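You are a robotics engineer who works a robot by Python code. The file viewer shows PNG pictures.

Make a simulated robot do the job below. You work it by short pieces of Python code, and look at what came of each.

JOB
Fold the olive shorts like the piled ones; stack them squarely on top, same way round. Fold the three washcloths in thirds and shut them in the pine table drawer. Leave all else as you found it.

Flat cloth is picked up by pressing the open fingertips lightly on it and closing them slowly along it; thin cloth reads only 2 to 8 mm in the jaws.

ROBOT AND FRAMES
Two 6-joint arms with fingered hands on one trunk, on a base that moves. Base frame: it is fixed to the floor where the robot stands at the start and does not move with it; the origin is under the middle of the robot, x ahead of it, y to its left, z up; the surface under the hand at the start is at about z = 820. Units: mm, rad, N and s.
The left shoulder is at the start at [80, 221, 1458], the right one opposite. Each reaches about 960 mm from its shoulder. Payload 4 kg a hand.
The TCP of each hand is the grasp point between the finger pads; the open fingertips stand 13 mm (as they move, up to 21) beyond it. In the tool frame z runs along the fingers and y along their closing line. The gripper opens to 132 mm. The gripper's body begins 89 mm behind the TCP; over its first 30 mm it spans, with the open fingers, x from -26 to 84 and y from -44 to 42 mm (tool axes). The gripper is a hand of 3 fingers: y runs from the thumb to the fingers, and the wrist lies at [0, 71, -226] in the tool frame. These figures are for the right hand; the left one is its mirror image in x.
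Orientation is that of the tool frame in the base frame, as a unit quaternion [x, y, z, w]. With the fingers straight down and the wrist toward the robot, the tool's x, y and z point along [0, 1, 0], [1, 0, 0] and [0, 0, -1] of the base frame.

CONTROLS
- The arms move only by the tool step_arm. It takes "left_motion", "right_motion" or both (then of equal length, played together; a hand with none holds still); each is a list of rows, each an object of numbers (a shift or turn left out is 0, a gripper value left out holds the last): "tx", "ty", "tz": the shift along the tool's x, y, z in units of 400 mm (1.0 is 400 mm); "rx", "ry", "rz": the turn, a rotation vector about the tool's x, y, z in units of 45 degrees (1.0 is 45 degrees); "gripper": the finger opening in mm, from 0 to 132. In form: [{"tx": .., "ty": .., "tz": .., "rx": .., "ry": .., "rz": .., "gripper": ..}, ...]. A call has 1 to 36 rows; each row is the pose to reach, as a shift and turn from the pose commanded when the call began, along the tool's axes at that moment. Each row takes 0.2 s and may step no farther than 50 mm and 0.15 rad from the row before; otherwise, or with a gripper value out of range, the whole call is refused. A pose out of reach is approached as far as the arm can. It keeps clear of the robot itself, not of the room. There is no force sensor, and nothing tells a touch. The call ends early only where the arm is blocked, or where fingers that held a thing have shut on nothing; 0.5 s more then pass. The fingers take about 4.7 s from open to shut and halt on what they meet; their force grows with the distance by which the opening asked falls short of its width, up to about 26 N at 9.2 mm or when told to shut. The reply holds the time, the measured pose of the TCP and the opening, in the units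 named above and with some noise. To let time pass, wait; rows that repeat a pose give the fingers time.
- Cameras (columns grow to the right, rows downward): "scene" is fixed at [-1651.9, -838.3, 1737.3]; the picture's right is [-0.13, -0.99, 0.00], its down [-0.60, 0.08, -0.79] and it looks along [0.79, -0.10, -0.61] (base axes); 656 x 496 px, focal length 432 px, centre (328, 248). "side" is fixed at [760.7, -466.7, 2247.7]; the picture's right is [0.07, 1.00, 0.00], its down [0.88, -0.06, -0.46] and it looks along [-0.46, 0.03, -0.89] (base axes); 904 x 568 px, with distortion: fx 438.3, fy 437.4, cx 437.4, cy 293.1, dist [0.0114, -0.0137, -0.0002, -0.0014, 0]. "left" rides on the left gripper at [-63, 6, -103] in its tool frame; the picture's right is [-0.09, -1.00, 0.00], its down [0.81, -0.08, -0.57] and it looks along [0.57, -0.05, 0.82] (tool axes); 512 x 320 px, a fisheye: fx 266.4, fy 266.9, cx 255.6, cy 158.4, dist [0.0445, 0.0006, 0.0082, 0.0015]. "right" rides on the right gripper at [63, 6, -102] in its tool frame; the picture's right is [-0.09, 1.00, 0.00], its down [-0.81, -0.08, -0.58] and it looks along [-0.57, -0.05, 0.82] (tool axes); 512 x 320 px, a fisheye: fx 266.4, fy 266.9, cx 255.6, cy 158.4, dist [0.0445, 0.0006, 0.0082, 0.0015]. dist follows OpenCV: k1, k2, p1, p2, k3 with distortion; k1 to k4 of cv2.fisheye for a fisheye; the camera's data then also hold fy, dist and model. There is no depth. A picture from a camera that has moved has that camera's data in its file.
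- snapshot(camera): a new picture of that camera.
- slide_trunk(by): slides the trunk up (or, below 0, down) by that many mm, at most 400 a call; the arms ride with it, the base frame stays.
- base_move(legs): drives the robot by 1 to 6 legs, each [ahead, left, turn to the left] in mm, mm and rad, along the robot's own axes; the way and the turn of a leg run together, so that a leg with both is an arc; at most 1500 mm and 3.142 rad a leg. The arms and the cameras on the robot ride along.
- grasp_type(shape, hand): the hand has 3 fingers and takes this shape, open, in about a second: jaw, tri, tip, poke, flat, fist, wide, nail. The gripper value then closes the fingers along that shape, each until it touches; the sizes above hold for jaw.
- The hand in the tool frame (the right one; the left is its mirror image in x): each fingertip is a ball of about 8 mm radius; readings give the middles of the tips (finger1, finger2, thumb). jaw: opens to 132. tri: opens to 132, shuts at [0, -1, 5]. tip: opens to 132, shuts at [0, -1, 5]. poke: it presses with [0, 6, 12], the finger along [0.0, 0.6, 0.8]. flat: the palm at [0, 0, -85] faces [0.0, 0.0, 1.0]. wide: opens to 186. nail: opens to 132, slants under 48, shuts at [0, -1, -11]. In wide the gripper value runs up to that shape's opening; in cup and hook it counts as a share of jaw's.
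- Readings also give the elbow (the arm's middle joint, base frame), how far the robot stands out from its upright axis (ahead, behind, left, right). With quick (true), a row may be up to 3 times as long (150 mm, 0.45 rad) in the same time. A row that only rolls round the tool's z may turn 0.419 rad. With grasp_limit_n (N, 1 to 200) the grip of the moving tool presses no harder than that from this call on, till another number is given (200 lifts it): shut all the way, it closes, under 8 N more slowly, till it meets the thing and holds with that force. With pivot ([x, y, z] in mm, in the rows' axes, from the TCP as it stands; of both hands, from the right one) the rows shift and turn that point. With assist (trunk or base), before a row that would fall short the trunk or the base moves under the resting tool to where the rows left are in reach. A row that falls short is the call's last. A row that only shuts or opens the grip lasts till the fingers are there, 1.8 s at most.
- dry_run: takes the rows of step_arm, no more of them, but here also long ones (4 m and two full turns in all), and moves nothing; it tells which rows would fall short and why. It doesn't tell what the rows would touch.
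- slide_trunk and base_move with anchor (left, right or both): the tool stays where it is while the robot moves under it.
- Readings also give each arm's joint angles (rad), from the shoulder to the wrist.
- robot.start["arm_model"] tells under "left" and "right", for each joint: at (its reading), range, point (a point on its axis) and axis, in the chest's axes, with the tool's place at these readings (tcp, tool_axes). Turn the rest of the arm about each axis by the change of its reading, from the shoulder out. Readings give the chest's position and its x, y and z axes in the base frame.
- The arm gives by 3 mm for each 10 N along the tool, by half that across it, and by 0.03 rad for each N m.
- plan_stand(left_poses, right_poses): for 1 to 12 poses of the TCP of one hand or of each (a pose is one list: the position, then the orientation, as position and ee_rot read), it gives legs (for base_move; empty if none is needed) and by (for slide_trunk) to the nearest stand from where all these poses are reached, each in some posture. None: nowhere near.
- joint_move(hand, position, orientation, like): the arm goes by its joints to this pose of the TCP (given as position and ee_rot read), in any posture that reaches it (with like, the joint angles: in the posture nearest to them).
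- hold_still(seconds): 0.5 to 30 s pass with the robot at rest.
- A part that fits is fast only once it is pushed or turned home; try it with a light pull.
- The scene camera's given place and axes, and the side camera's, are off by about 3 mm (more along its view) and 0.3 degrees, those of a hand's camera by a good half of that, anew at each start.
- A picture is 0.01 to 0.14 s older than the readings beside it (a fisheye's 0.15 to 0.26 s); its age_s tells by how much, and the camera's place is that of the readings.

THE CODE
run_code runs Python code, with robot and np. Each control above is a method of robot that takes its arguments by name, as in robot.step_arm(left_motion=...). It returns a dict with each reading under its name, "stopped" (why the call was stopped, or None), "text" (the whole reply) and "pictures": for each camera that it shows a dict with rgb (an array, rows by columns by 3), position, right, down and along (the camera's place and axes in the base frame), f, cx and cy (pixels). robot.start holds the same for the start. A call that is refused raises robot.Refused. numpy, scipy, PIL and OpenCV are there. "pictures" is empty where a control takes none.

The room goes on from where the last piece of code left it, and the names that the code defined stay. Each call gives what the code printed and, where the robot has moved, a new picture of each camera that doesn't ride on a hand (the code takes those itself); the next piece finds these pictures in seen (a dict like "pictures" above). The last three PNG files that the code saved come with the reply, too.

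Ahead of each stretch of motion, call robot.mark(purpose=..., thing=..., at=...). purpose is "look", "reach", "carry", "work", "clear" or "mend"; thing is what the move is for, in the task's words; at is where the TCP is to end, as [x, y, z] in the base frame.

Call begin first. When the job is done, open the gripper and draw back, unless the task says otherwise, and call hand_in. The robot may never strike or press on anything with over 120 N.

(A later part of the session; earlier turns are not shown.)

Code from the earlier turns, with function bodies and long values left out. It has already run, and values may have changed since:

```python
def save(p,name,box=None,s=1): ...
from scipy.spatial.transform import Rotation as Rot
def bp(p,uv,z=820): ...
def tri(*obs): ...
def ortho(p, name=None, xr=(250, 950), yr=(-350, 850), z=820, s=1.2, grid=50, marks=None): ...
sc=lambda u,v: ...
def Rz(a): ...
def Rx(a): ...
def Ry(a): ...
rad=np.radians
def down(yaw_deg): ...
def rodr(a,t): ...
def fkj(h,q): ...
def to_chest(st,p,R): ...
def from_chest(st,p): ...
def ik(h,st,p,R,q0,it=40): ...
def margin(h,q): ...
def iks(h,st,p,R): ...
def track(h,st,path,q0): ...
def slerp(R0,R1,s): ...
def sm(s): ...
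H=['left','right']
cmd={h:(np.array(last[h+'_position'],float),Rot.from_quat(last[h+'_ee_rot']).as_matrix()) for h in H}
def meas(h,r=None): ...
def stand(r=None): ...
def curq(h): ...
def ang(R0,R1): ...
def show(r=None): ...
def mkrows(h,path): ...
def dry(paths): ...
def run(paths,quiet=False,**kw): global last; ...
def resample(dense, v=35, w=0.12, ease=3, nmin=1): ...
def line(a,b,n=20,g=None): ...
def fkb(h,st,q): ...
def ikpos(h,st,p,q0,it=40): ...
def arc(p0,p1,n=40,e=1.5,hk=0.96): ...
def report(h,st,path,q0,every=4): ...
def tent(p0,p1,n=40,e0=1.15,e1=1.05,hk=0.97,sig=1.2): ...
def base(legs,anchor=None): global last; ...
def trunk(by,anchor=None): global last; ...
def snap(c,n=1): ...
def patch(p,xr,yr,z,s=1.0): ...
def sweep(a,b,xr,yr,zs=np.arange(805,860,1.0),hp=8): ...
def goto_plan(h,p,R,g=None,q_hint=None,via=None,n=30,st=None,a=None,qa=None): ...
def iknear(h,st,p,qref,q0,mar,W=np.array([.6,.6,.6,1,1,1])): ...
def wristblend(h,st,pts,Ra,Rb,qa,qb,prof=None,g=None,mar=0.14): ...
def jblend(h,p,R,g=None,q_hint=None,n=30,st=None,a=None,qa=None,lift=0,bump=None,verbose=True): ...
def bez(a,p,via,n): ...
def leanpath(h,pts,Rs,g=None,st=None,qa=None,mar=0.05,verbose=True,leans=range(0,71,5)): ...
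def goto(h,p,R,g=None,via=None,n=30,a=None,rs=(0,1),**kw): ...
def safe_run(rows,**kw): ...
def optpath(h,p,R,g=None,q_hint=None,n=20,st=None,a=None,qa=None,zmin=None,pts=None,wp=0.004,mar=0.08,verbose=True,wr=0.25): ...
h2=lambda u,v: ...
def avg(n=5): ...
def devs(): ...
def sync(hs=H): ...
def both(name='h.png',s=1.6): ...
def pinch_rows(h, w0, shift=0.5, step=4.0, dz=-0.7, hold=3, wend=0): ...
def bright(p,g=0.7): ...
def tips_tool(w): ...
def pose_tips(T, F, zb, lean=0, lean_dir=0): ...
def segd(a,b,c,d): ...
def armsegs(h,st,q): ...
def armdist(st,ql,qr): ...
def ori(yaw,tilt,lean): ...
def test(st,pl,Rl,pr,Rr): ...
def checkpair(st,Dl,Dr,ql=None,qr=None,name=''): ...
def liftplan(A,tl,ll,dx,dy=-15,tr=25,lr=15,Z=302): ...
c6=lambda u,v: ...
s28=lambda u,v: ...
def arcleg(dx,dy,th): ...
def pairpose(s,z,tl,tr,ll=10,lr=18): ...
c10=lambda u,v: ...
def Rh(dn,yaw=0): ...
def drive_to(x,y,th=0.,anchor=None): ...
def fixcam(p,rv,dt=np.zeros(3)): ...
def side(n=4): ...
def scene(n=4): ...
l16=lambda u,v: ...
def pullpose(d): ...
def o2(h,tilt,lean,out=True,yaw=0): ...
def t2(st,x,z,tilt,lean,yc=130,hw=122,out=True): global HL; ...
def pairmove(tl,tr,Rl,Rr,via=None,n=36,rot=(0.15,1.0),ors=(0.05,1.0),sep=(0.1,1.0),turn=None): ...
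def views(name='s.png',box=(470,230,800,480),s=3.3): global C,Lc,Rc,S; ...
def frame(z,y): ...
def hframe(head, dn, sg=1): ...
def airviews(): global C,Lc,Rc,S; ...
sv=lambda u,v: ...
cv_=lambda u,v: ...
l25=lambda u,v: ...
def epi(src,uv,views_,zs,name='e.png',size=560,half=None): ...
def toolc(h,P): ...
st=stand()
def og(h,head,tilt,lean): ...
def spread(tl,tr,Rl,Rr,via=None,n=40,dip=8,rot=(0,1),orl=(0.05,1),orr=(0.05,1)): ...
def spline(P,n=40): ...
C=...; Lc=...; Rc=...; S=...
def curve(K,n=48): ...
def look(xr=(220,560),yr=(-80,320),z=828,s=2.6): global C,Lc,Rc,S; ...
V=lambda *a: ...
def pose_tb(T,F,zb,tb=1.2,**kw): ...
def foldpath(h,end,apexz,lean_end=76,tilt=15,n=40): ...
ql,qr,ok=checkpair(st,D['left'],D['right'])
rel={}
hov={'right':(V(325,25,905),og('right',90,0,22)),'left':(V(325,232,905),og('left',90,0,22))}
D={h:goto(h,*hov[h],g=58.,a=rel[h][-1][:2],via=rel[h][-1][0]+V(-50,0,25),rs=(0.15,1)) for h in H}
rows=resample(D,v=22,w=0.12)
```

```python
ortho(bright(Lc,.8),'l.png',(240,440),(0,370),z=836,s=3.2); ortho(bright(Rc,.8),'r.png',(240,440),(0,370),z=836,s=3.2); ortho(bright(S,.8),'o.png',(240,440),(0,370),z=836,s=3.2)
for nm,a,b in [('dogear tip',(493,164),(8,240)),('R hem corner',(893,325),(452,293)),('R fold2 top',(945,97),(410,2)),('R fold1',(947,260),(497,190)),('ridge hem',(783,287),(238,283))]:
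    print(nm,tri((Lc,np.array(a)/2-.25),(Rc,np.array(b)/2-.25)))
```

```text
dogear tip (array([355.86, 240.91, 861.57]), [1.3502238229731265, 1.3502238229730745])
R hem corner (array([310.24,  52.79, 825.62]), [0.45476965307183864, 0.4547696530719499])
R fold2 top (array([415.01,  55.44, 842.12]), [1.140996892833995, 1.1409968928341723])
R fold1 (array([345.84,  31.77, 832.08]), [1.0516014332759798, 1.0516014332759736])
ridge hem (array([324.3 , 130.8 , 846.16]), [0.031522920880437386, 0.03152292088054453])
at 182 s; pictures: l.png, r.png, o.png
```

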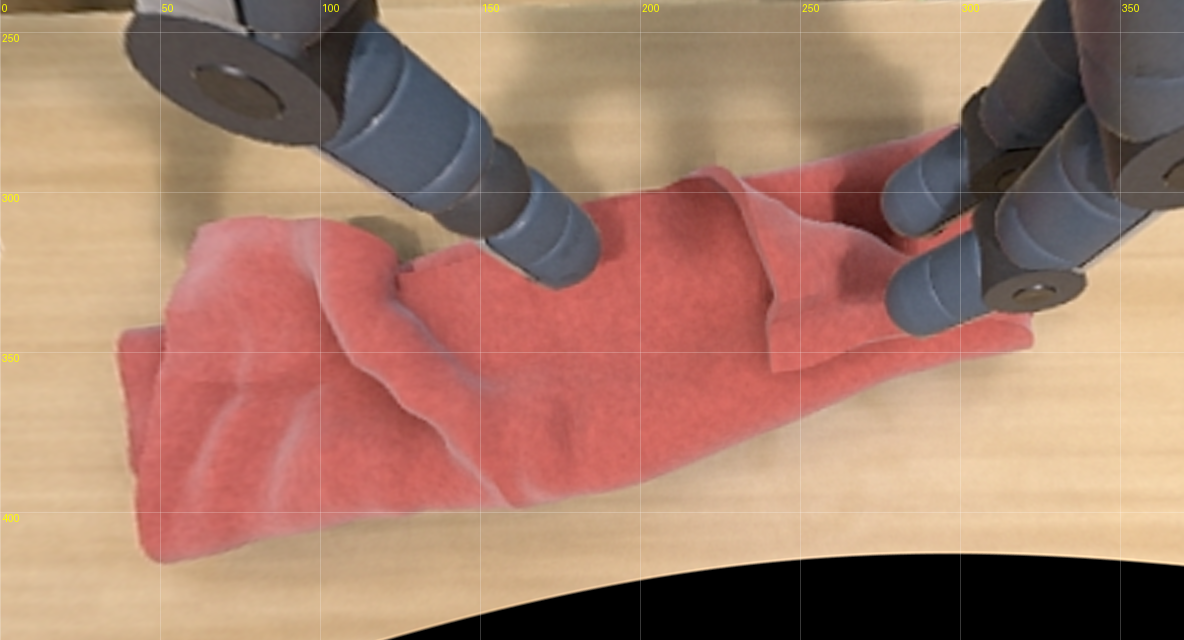

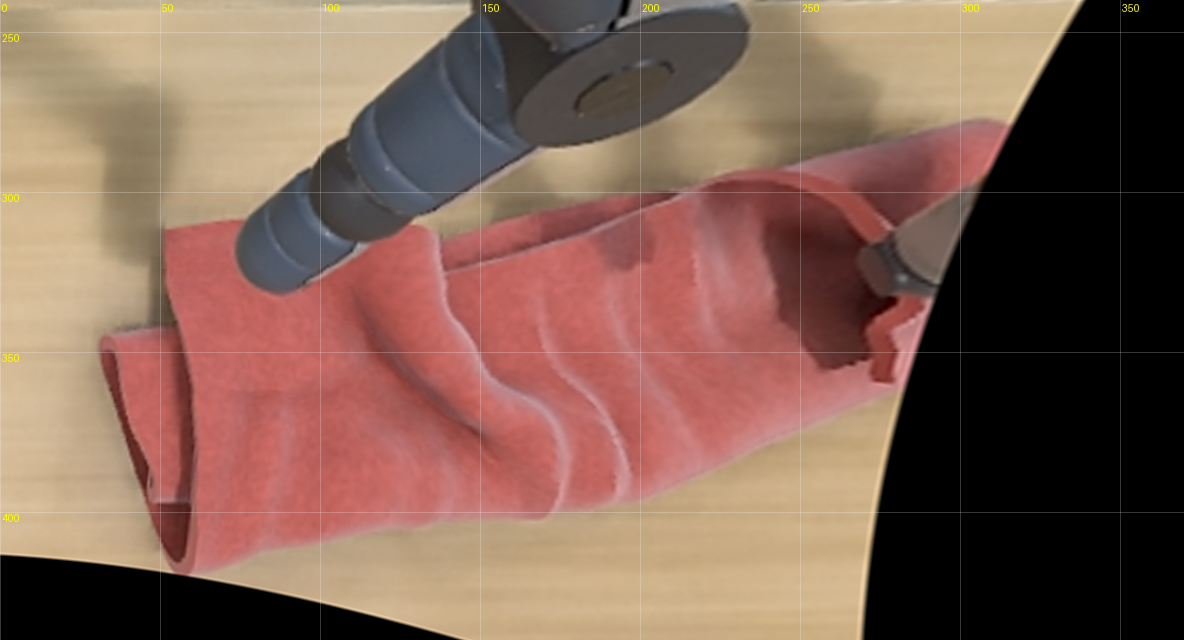

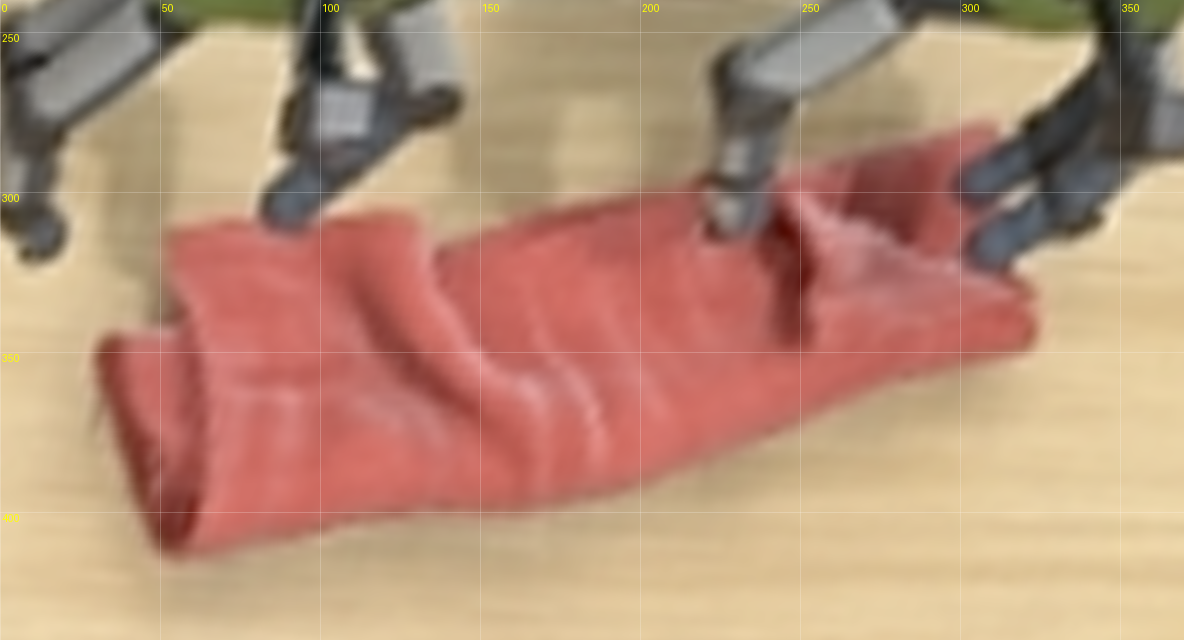

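```python
pR,RR,wR=pose_tb((358,142),(375,72),828.3,1.3); print(pR,wR)
hdg=132; dv=V(np.cos(rad(hdg)),np.sin(rad(hdg)),0)
Rs=down(hdg); ax=np.cross(Rs[:,1],[0,0,1.]); Rs=Rot.from_rotvec(ax*rad(22)).as_matrix()@Rs
th=tips_tool(70)[2]
def thumb_at(P,R=Rs,w=70): return V(*P)-R@tips_tool(w)[2]
p_s=thumb_at((374,220,852)); print(p_s,(p_s+tips_tool(70)@Rs.T).round())
D={'left':goto('left',p_s,Rs,g=70.,via=[V(365,225,915),p_s+V(6,-6,45)],rs=(0,.75)),'right':goto('right',pR,RR,g=float(wR),via=[V(360,80,910),pR+V(0,0,45)],rs=(0,.75))}
ql,qr,ok=checkpair(st,D['left'],D['right'])
sw=[(thumb_at(k),Rs,None) for k in curve([(374,220,852),(350,246,852),(325,273,852),(300,298,853),(283,316,861),(280,320,890)],30)]
qs,es=track('left',st,sw,ql); print(es.max(),qs[-1], armdist(st,ql,qr))
```

```text
[366.52 106.9  840.26] 55.534713853808015
[348.01 248.86 872.  ] [[311. 272. 883.]
 [329. 288. 883.]
 [374. 220. 852.]]
left lean 0 err 0.001 q [-0.38  0.32  1.33  0.14 -1.37  2.68] margins [1.47 1.16 0.79 2.37 0.57 0.3 ] OK
right lean 0 err 0.001 q [-0.14  0.3   1.25  0.66 -1.62  1.47] margins [1.73 1.11 0.74 2.15 0.31 1.46] OK
 errL 0.001 errR 0.001 marL [1.47 1.1  0.75 2.29 0.57 0.3 ] marR [1.73 1.05 0.7  2.13 0.31 1.46] dist 108
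0.0001776328165862262 [-0.23 -0.    1.85  0.18 -1.59  2.57] 109.23215905972967
at 182 s; pictures: none, as the robot has not moved
```

```python
Rs=Rot.from_rotvec(ax*rad(10)).as_matrix()@down(hdg); ws=92.
thumb_at=lambda P:V(*P)-Rs@tips_tool(ws)[2]
p_s=thumb_at((374,220,852)); print(p_s,(p_s+tips_tool(ws)@Rs.T).round())
D={'left':goto('left',p_s,Rs,g=ws,via=[V(345,245,920),p_s+V(6,-6,45)],rs=(0,.75)),'right':goto('right',pR,RR,g=float(wR),via=[V(360,80,910),pR+V(0,0,45)],rs=(0,.75))}
ql,qr,ok=checkpair(st,D['left'],D['right'])
sw=[(thumb_at(k),Rs,None) for k in curve([(374,220,852),(350,246,852),(325,273,852),(300,298,853),(283,316,861),(280,320,890)],30)]
rows=resample(D,v=16,w=0.11); print(len(rows['left']))
if ok and armdist(st,ql,qr)>120:
    robot.mark(purpose='mend',thing='red washcloth',at=p_s.round().tolist())
    safe_run(rows); look(xr=(220,460),yr=(0,400))
```

```text
[338.55 259.37 865.4 ] [[293. 292. 870.]
 [311. 308. 870.]
 [374. 220. 852.]]
left lean 0 err 0.001 q [-0.32  0.16  1.53  0.26 -1.23  2.6 ] margins [1.52 1.13 0.76 2.34 0.7  0.38] OK
right lean 0 err 0.001 q [-0.14  0.3   1.25  0.66 -1.62  1.47] margins [1.73 1.11 0.74 2.15 0.31 1.46] OK
 errL 0.001 errR 0.001 marL [1.52 1.1  0.75 2.29 0.7  0.38] marR [1.73 1.05 0.7  2.13 0.31 1.46] dist 135
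12
t 184.6 stopped: None stand [-184.4  203.    -0.  1463.4]
  left [337.9 260.7 865.3] dev [-0.65  1.33 -0.1 ] ang 0.005 w 92.4 q [-0.32  0.17  1.51  0.27 -1.23  2.59] tips [[-12.2, 53.9, 6.1], [11.8, 53.1, 6.2], [-0.2, -55.5, 4.9]]
  right [366.5 108.  843.6] dev [-0.02  1.1   3.34] ang 0.007 w 55.7 q [-0.14  0.3   1.25  0.66 -1.61  1.48] tips [[12.5, 36.4, 5.3], [-11.4, 35.3, 4.7], [-1.1, -35.8, 4.6]]
at 185 s; pictures: scene, side, o.png, l.png, r.png
```

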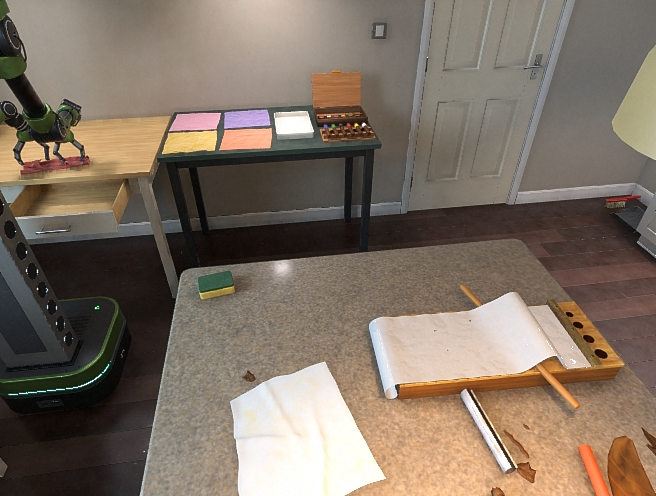

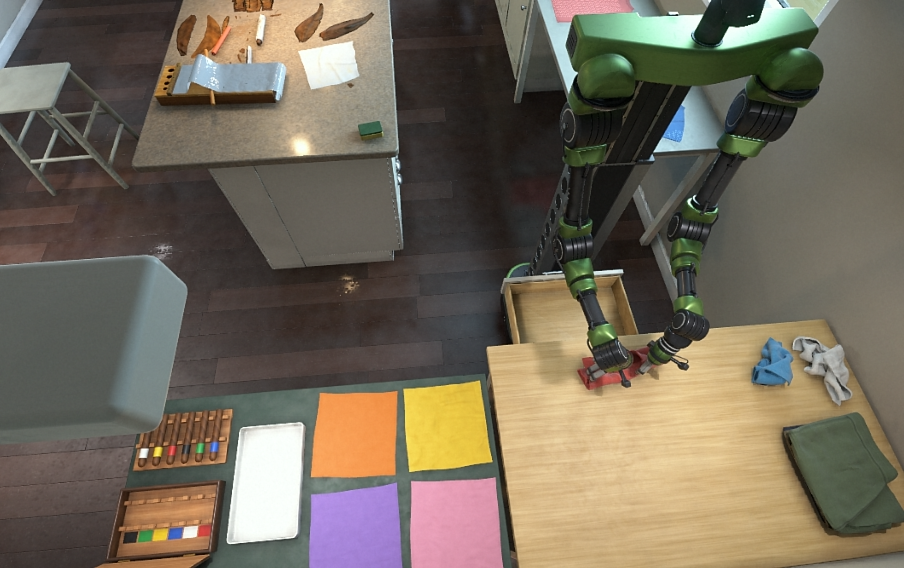

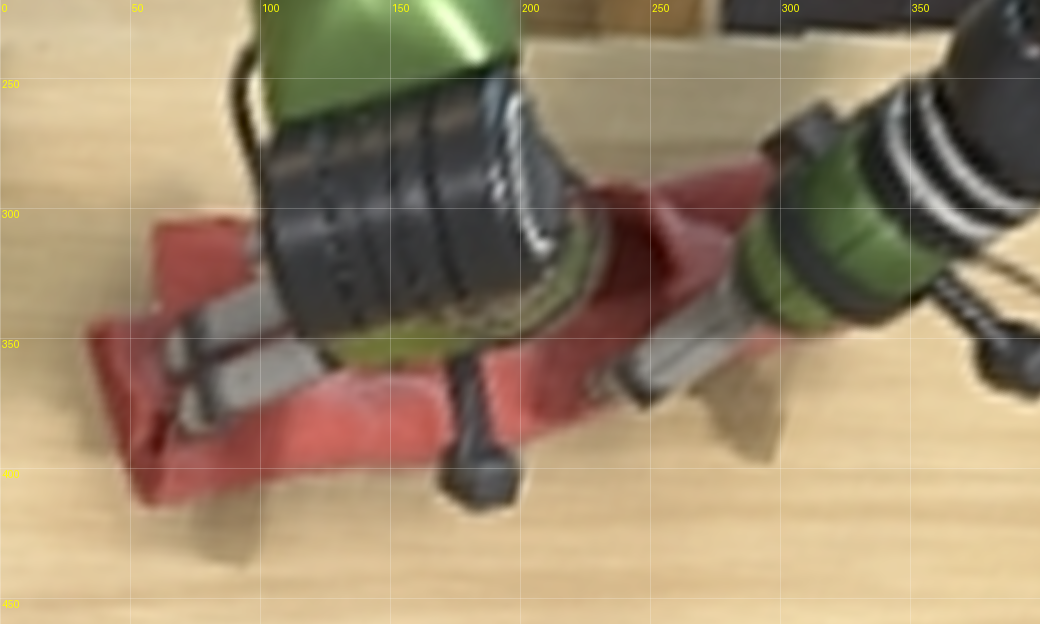

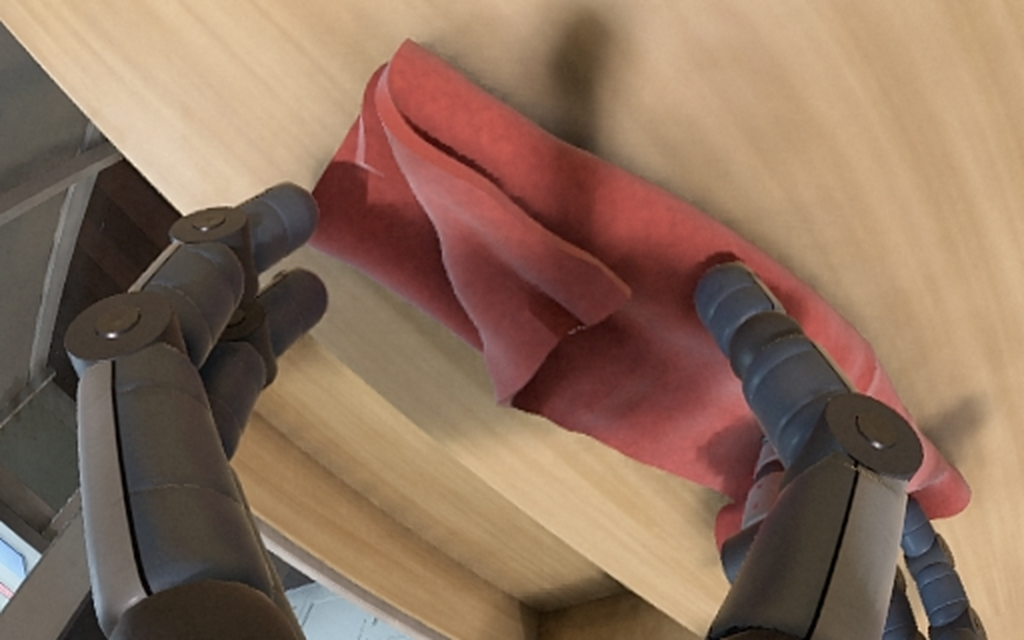

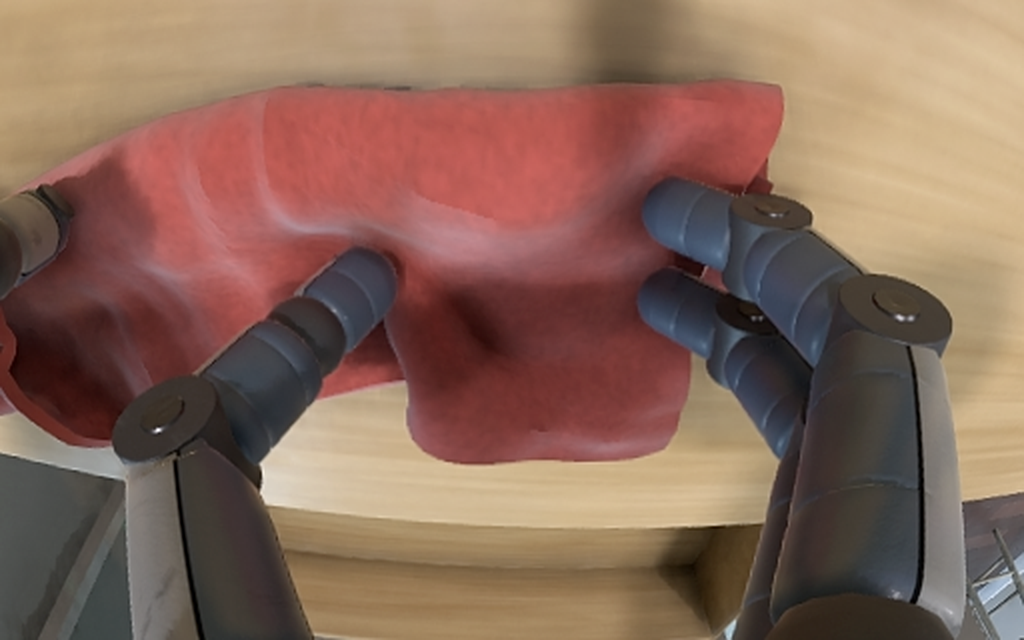

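```python
sw=[(thumb_at(k),Rs,None) for k in curve([(374,220,852),(351,245,853),(327,271,853.5),(303,296,854),(285,314,863),(290,305,892)],30)]
rows=resample({'left':sw},v=15,w=0.1,ease=2); print(len(rows['left']))
robot.mark(purpose='work',thing='red washcloth',at=sw[-1][0].round().tolist())
safe_run(rows); look(xr=(220,460),yr=(0,400))
```

```text
12
t 187.7 stopped: None stand [-184.4  203.    -0.  1463.2]
  left [254.1 346.  905.4] dev [-0.45  1.63 -0.  ] ang 0.005 w 92.7 q [-0.16 -0.09  1.93  0.32 -1.43  2.48] tips [[-12.2, 53.9, 6.1], [11.8, 53.1, 6.2], [-0.2, -55.5, 4.9]]
  right [367.2 107.9 843.7] dev [0.68 1.   3.44] ang 0.007 w 55.7 q [-0.14  0.31  1.24  0.66 -1.61  1.47] tips [[12.5, 36.4, 5.3], [-11.4, 35.3, 4.7], [0.1, -37.0, 3.4]]
at 188 s; pictures: scene, side, o.png, l.png, r.png
```

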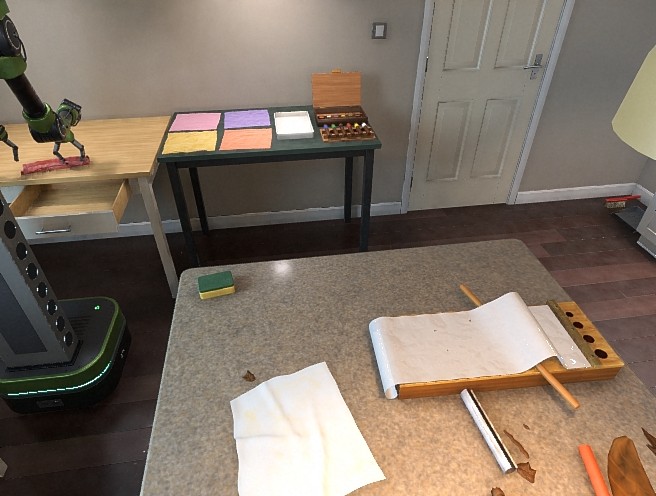

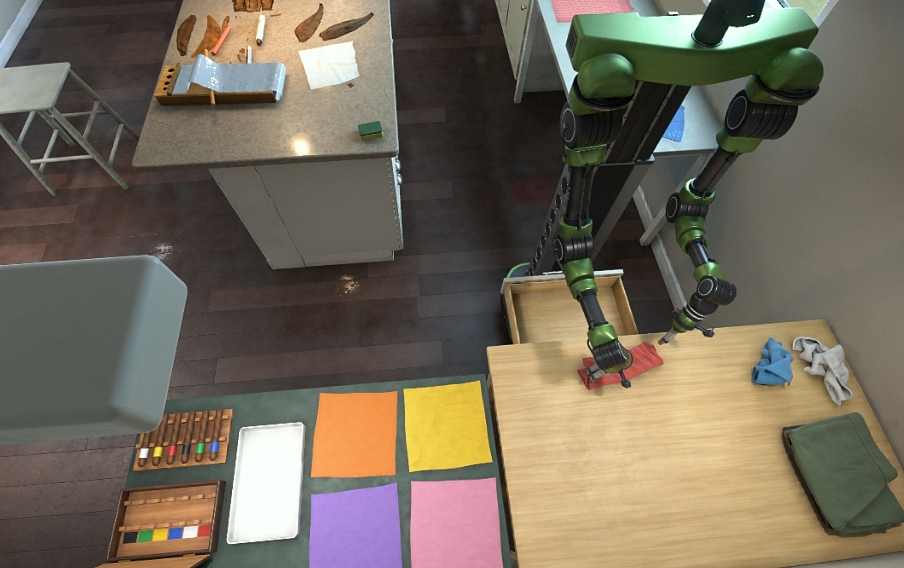

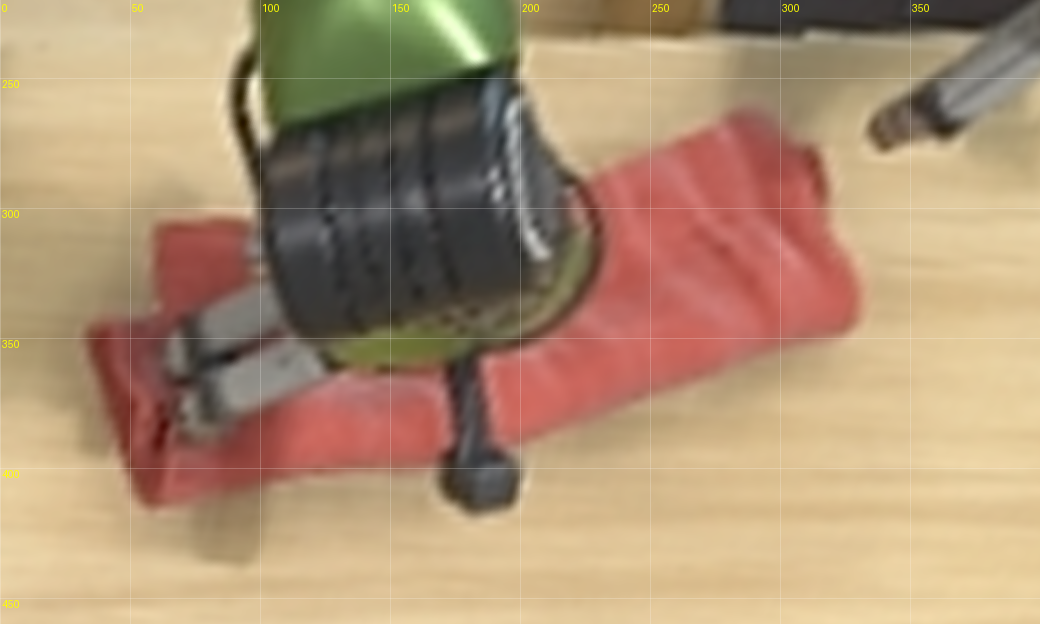

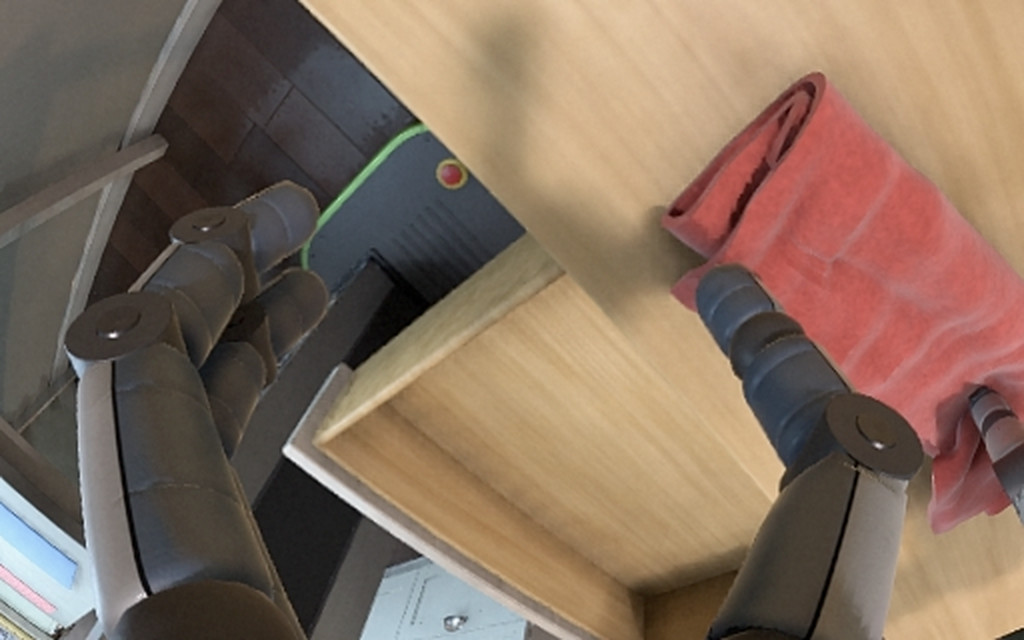

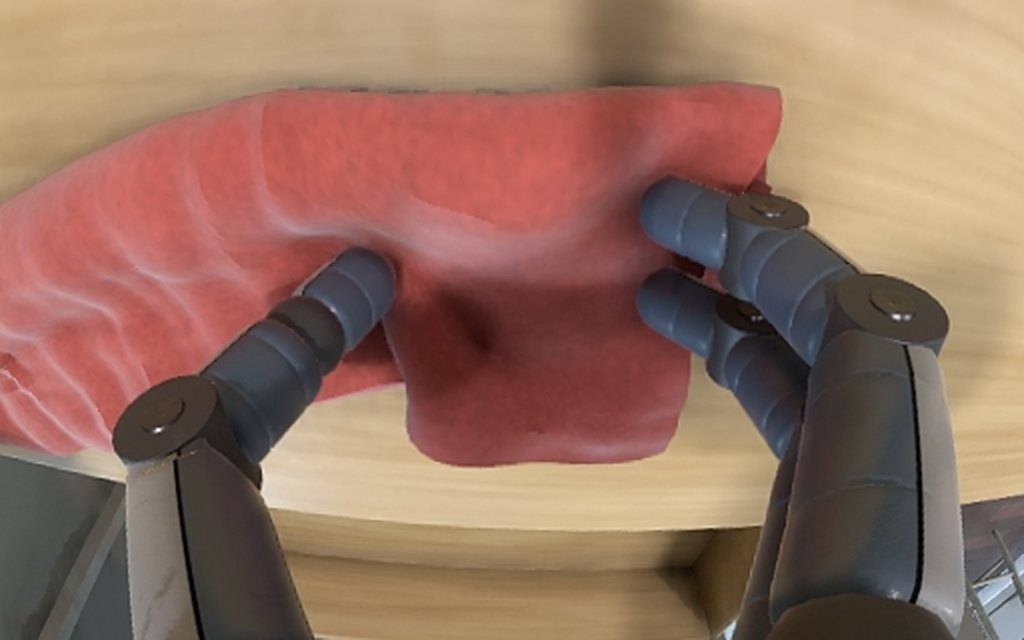

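```python
save(bright(S,.8),'s.png',(495,260,650,355),8); save(bright(Lc,.75),'l.png',(130,100,400,320),4)
for uv in [(365,403),(645,597),(318,440),(565,270)]:
    print(uv,[bp(Lc,np.array(uv)/2-.25,z).round().tolist() for z in (690,700,710,720,780)])
ortho(bright(Lc,.8),'o.png',(240,400),(150,360),z=836,s=4)
```

```text
(365, 403) [[-55.0, 268.0, 690.0], [-44.0, 271.0, 700.0], [-32.0, 275.0, 710.0], [-21.0, 278.0, 720.0], [48.0, 299.0, 780.0]]
(645, 597) [[-26.0, -144.0, 690.0], [-16.0, -128.0, 700.0], [-5.0, -112.0, 710.0], [5.0, -95.0, 720.0], [69.0, 4.0, 780.0]]
(318, 440) [[-149.0, 265.0, 690.0], [-134.0, 268.0, 700.0], [-120.0, 272.0, 710.0], [-105.0, 275.0, 720.0], [-19.0, 297.0, 780.0]]
(565, 270) [[176.0, 263.0, 690.0], [180.0, 267.0, 700.0], [184.0, 270.0, 710.0], [188.0, 274.0, 720.0], [214.0, 296.0, 780.0]]
at 188 s; pictures: s.png, l.png, o.png
```

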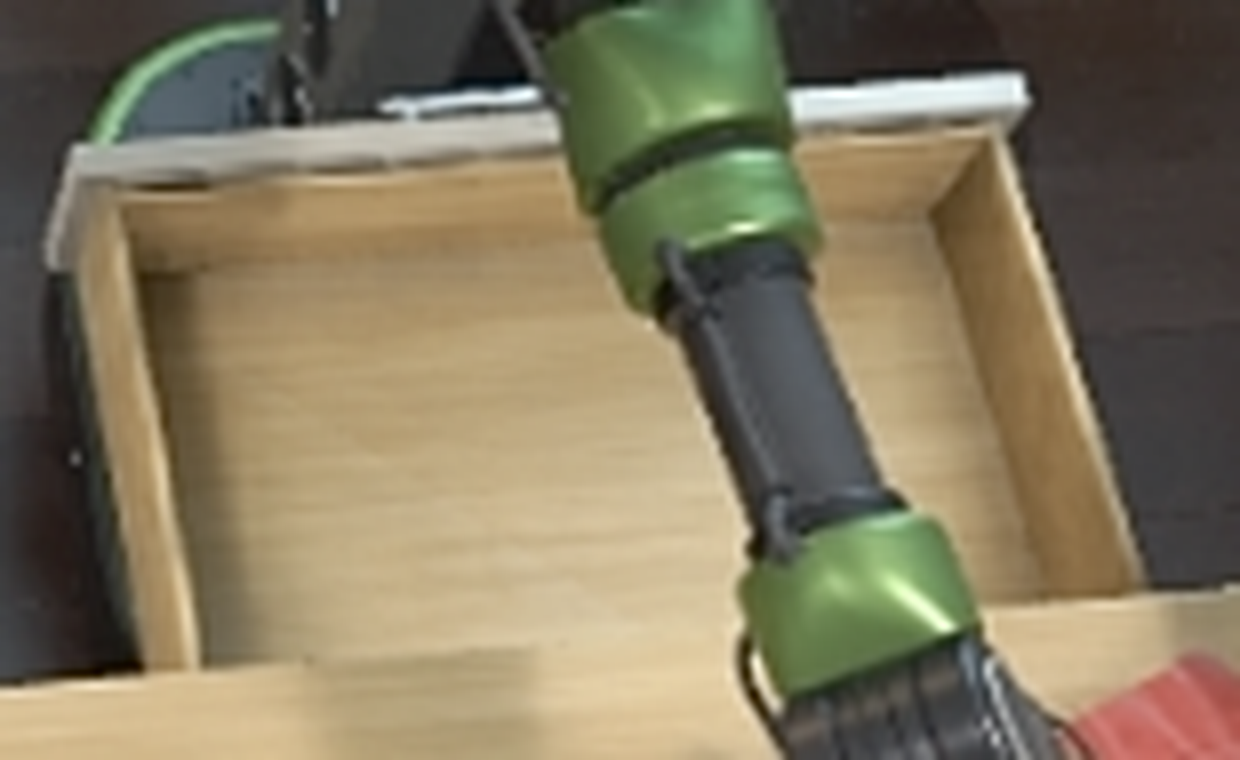

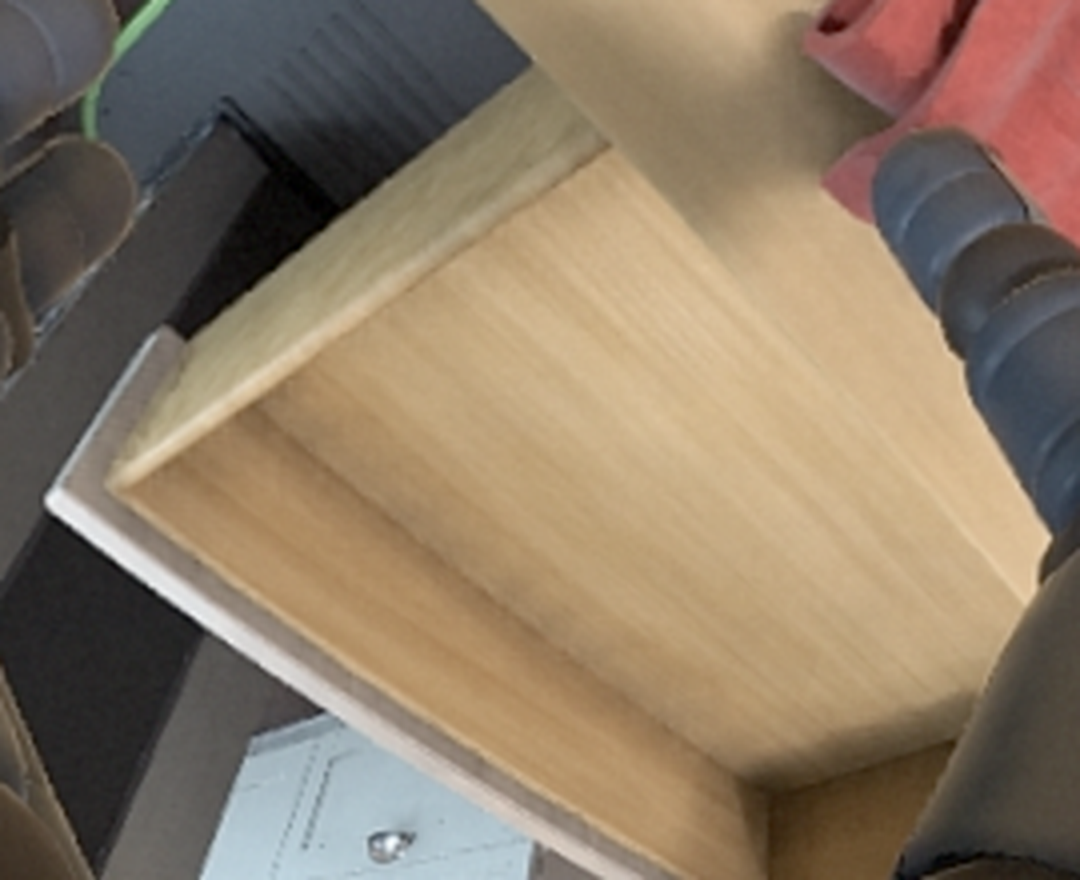

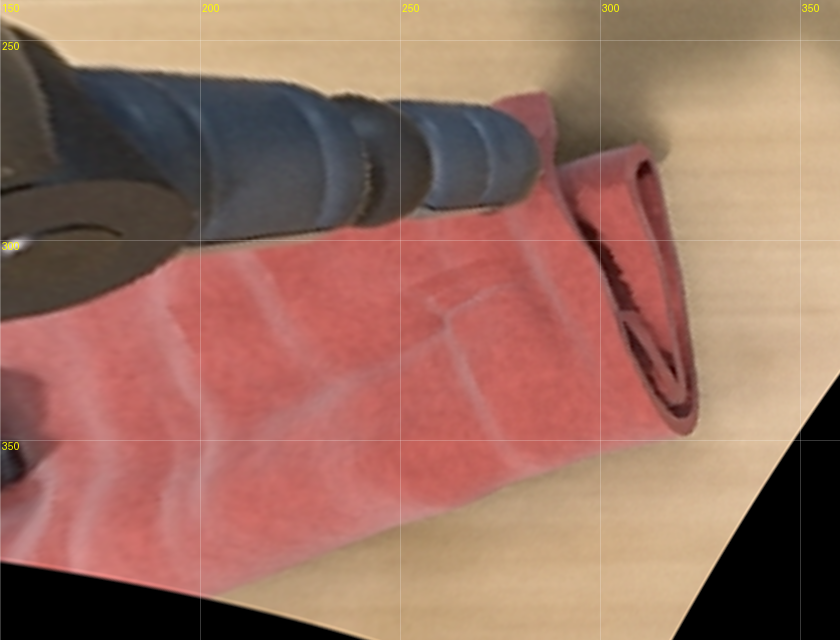

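```python
print('R floor',tri((Lc,(130+768/4-.5,100+795/4-.5)),(S,(495+137/8-.5,260+272/8-.5))))
print('L top',tri((Lc,(130+128/4-.5,100+490/4-.5)),(S,(495+990/8-.5,260+138/8-.5))))
for z in (700,705,710,715): print(z,bp(S,(495+932/8-.5,260+210/8-.5),z).round(),bp(Lc,(130+255/4-.5,100+402/4-.5),z).round(),bp(Lc,(130+520/4-.5,100+612/4-.5),z).round(),bp(S,(495+1043/8-.5,260+595/8-.5),z).round())
print('R top',bp(S,(495+122/8-.5,260+207/8-.5),780).round(),bp(S,(495+203/8-.5,260+665/8-.5),780).round())
for x,ln in ((235,35),(225,30),(130,10),(35,0),(35,-10)):
    qq={}
    for h,sg in (('left',1),('right',-1)):
        qq[h],e=ik(h,st,V(x,82+sg*75,730),og(h,90,0,ln),curq(h),it=100); print(x,ln,h,qq[h],round(e,3),[np.round(np.array(s[0])).tolist() for s in armsegs(h,st,qq[h])][1:3])
    print(armdist(st,qq['left'],qq['right']))
```

```text
R floor (array([ -12.48, -114.11,  709.03]), [3.51406271533397, 3.514062715333969])
L top (array([-22.17, 291.62, 778.77]), [1.0472748012381223, 1.0472748012382185])
700 [-26. 293. 700.] [-23. 262. 700.] [-19.  93. 700.] [183. 292. 700.]
705 [-24. 291. 705.] [-17. 263. 705.] [-14.  98. 705.] [185. 290. 705.]
710 [-21. 288. 710.] [-12. 265. 710.] [ -8. 103. 710.] [186. 287. 710.]
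715 [-19. 286. 715.] [ -6. 267. 715.] [ -3. 107. 715.] [188. 285. 715.]
R top [ -16. -131.  780.] [ 218. -130.  780.]
235 35 left [-0.76 -0.15  1.31  0.53 -0.33  1.68] 0.0 [[-115.0, 434.0, 1087.0], [102.0, 228.0, 918.0]]
235 35 right [ 0.21 -0.32  1.46  1.01 -1.01  0.61] 0.0 [[-186.0, -1.0, 1096.0], [102.0, -64.0, 918.0]]
149.95677073521776
225 30 left [-0.74 -0.15  1.35  0.54 -0.43  1.72] 0.0 [[-116.0, 435.0, 1087.0], [109.0, 228.0, 928.0]]
225 30 right [ 0.21 -0.32  1.49  0.94 -1.07  0.73] 0.0 [[-186.0, -1.0, 1096.0], [109.0, -64.0, 928.0]]
149.99958377794187
130 10 left [-0.8  -0.22  1.5   0.56 -0.73  1.99] 0.0 [[-134.0, 455.0, 1089.0], [87.0, 228.0, 955.0]]
130 10 right [ 0.23 -0.41  1.64  0.74 -1.34  1.06] 0.001 [[-215.0, 7.0, 1104.0], [87.0, -64.0, 955.0]]
150.12898754118063
35 0 left [-0.97 -0.31  1.58  0.57 -0.75  2.22] 0.001 [[-147.0, 488.0, 1095.0], [32.0, 228.0, 959.0]]
35 0 right [ 0.32 -0.54  1.72  0.66 -1.47  1.09] 0.0 [[-256.0, 32.0, 1122.0], [31.0, -64.0, 959.0]]
150.03712409921997
35 -10 left [-0.84 -0.25  1.52  0.72 -0.93  2.14] 0.0 [[-139.0, 464.0, 1091.0], [71.0, 228.0, 955.0]]
35 -10 right [ 0.25 -0.45  1.66  0.63 -1.58  1.27] 0.0 [[-228.0, 13.0, 1108.0], [71.0, -64.0, 955.0]]
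150.01007453373555
at 188 s; pictures: none, as the robot has not moved
```

```python
pL,RL_,wL=pose_tb((337,219),(319,288),828.3,1.3); print(pL,wL)
D={'left':goto('left',pL,RL_,g=float(wL),via=[V(300,295,910),pL+V(0,0,45)],rs=(0,.75))}
rows=resample(D,v=18,w=0.11)
robot.mark(purpose='reach',thing='red washcloth',at=pL.round().tolist())
safe_run(rows)
rows={'left':pinch_rows('left',wL,shift=-0.3,step=4.2,dz=-0.7,hold=1),'right':pinch_rows('right',wR,shift=-0.3,step=4.2,dz=-0.7,hold=1)}
safe_run(rows); look(xr=(220,460),yr=(0,400))
```

```text
[327.97 253.6  840.26] 54.80918594402827
left lean 0 err 0.000 q [-0.25  0.12  1.49  0.59 -1.29  2.01] margins [1.61 1.08 0.66 2.27 0.58 0.55] OK
t 190.3 stopped: None stand [-184.4  203.    -0.  1463.4]
  left [327.9 255.  843.3] dev [-0.07  1.4   3.04] ang 0.005 w 54.9 q [-0.25  0.13  1.48  0.59 -1.29  2.  ] tips [[-12.0, 36.1, 4.7], [11.8, 35.6, 6.2], [0.4, -36.5, 3.7]]
  right [367.  108.  843.8] dev [0.48 1.1  3.54] ang 0.007 w 55.7 q [-0.14  0.31  1.24  0.66 -1.61  1.47] tips [[12.5, 36.4, 5.3], [-11.4, 35.3, 4.7], [0.1, -37.0, 3.4]]
t 193.7 stopped: None stand [-184.4  203.    -0.  1463.3]
  left [332.6 240.7 841.1] dev [0.86 1.55 2.07] ang 0.006 w 14.8 q [-0.28  0.15  1.44  0.58 -1.27  2.02] tips [[-12.2, 12.0, 2.9], [12.4, 8.7, 3.1], [0.2, -6.8, 0.3]]
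  right [363.9 122.1 841.5] dev [0.95 0.47 2.47] ang 0.01 w 16.8 q [-0.17  0.3   1.25  0.65 -1.59  1.5 ] tips [[11.8, 13.4, 2.5], [-11.7, 12.3, 3.4], [0.2, -10.3, 1.3]]
at 194 s; pictures: scene, side, o.png, l.png, r.png
```

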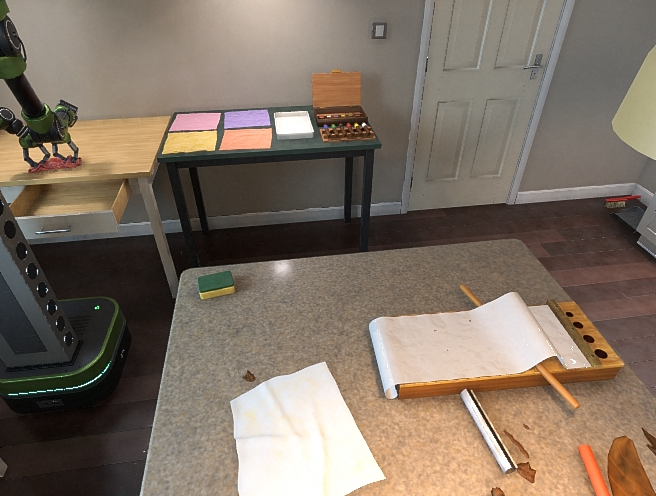

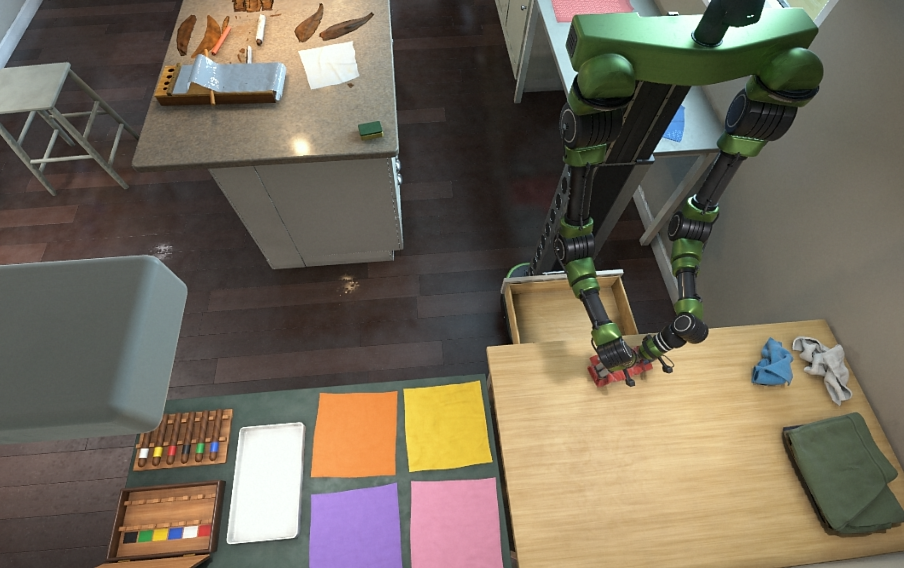

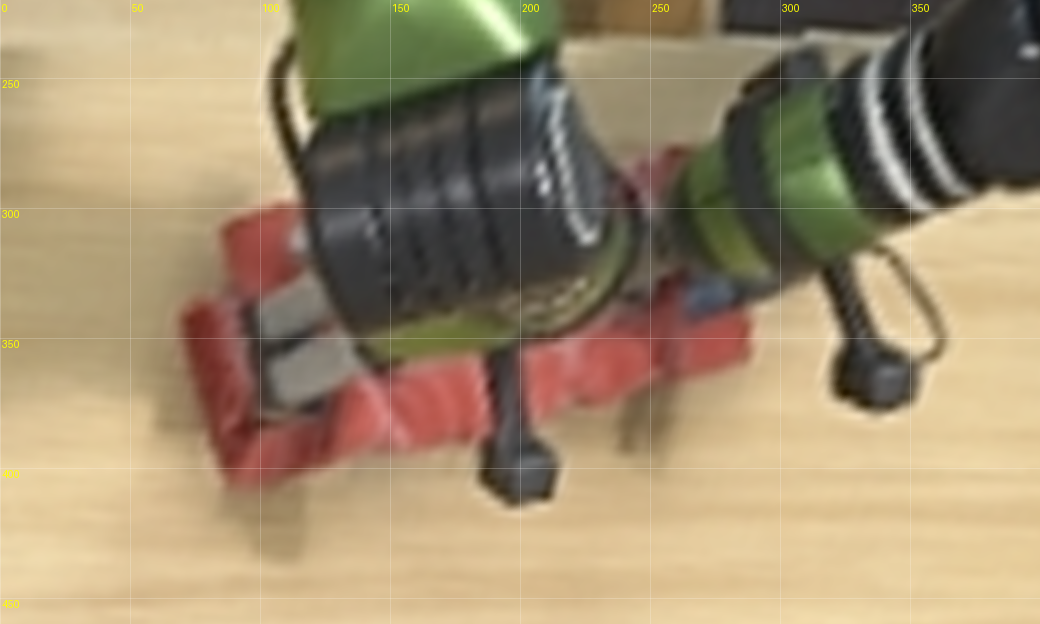

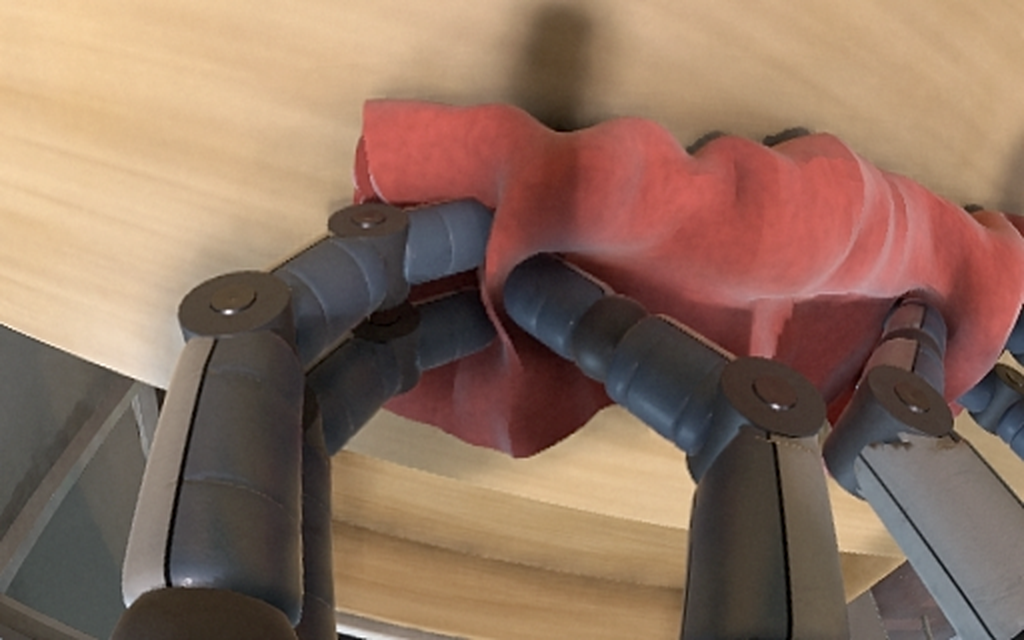

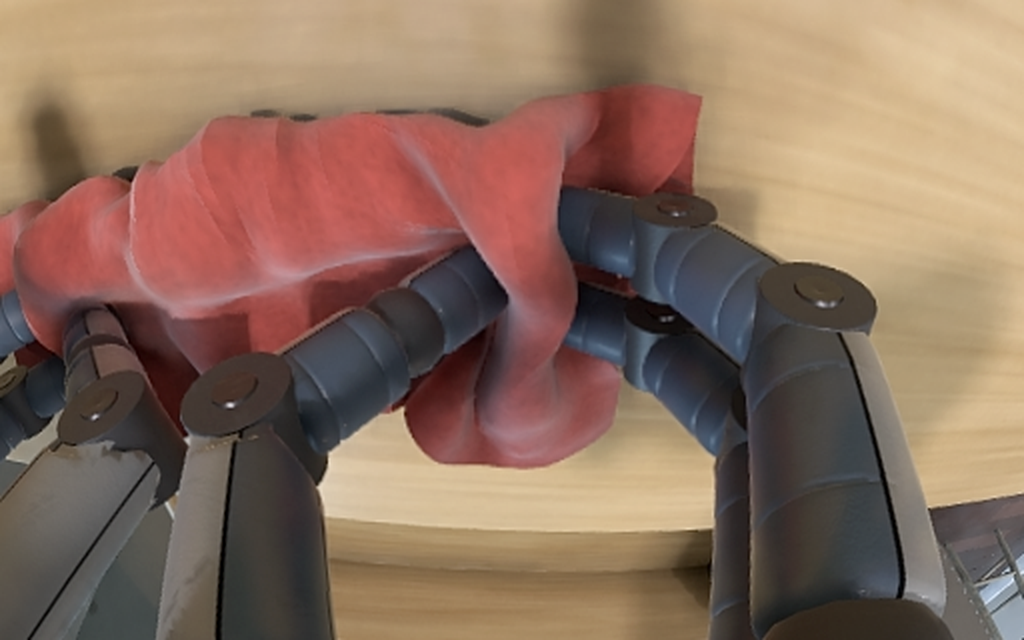

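```python
u=cmd['left'][0]-cmd['right'][0]; u[2]=0; print(np.linalg.norm(u)); u/=np.linalg.norm(u)
D={'left':line(cmd['left'],(cmd['left'][0]+V(-4,0,30)+u*6,cmd['left'][1])),'right':line(cmd['right'],(cmd['right'][0]+V(-4,0,30)-u*6,cmd['right'][1]))}
robot.mark(purpose='carry',thing='red washcloth',at=[235,150,728])
safe_run(resample(D,v=10,w=0.1,ease=2)); look(xr=(220,460),yr=(0,400)); save(bright(C,.8),'o.png',(10,130,110,185),12)
```

```text
121.59331728653298
t 195.2 stopped: None stand [-184.3  203.    -0.  1463.1]
  left [327.  246.6 868.4] dev [ 0.8   1.65 -0.63] ang 0.003 w 14.6 q [-0.27  0.13  1.55  0.58 -1.35  2.07] tips [[-11.8, 11.2, 3.3], [12.4, 8.7, 3.1], [0.2, -6.8, 0.3]]
  right [360.1 116.2 868.9] dev [-0.39  0.37 -0.13] ang 0.006 w 16.2 q [-0.15  0.28  1.36  0.66 -1.67  1.54] tips [[11.8, 13.4, 2.5], [-11.7, 11.6, 2.8], [0.2, -10.3, 1.3]]
at 196 s; pictures: scene, side, l.png, r.png, o.png
```

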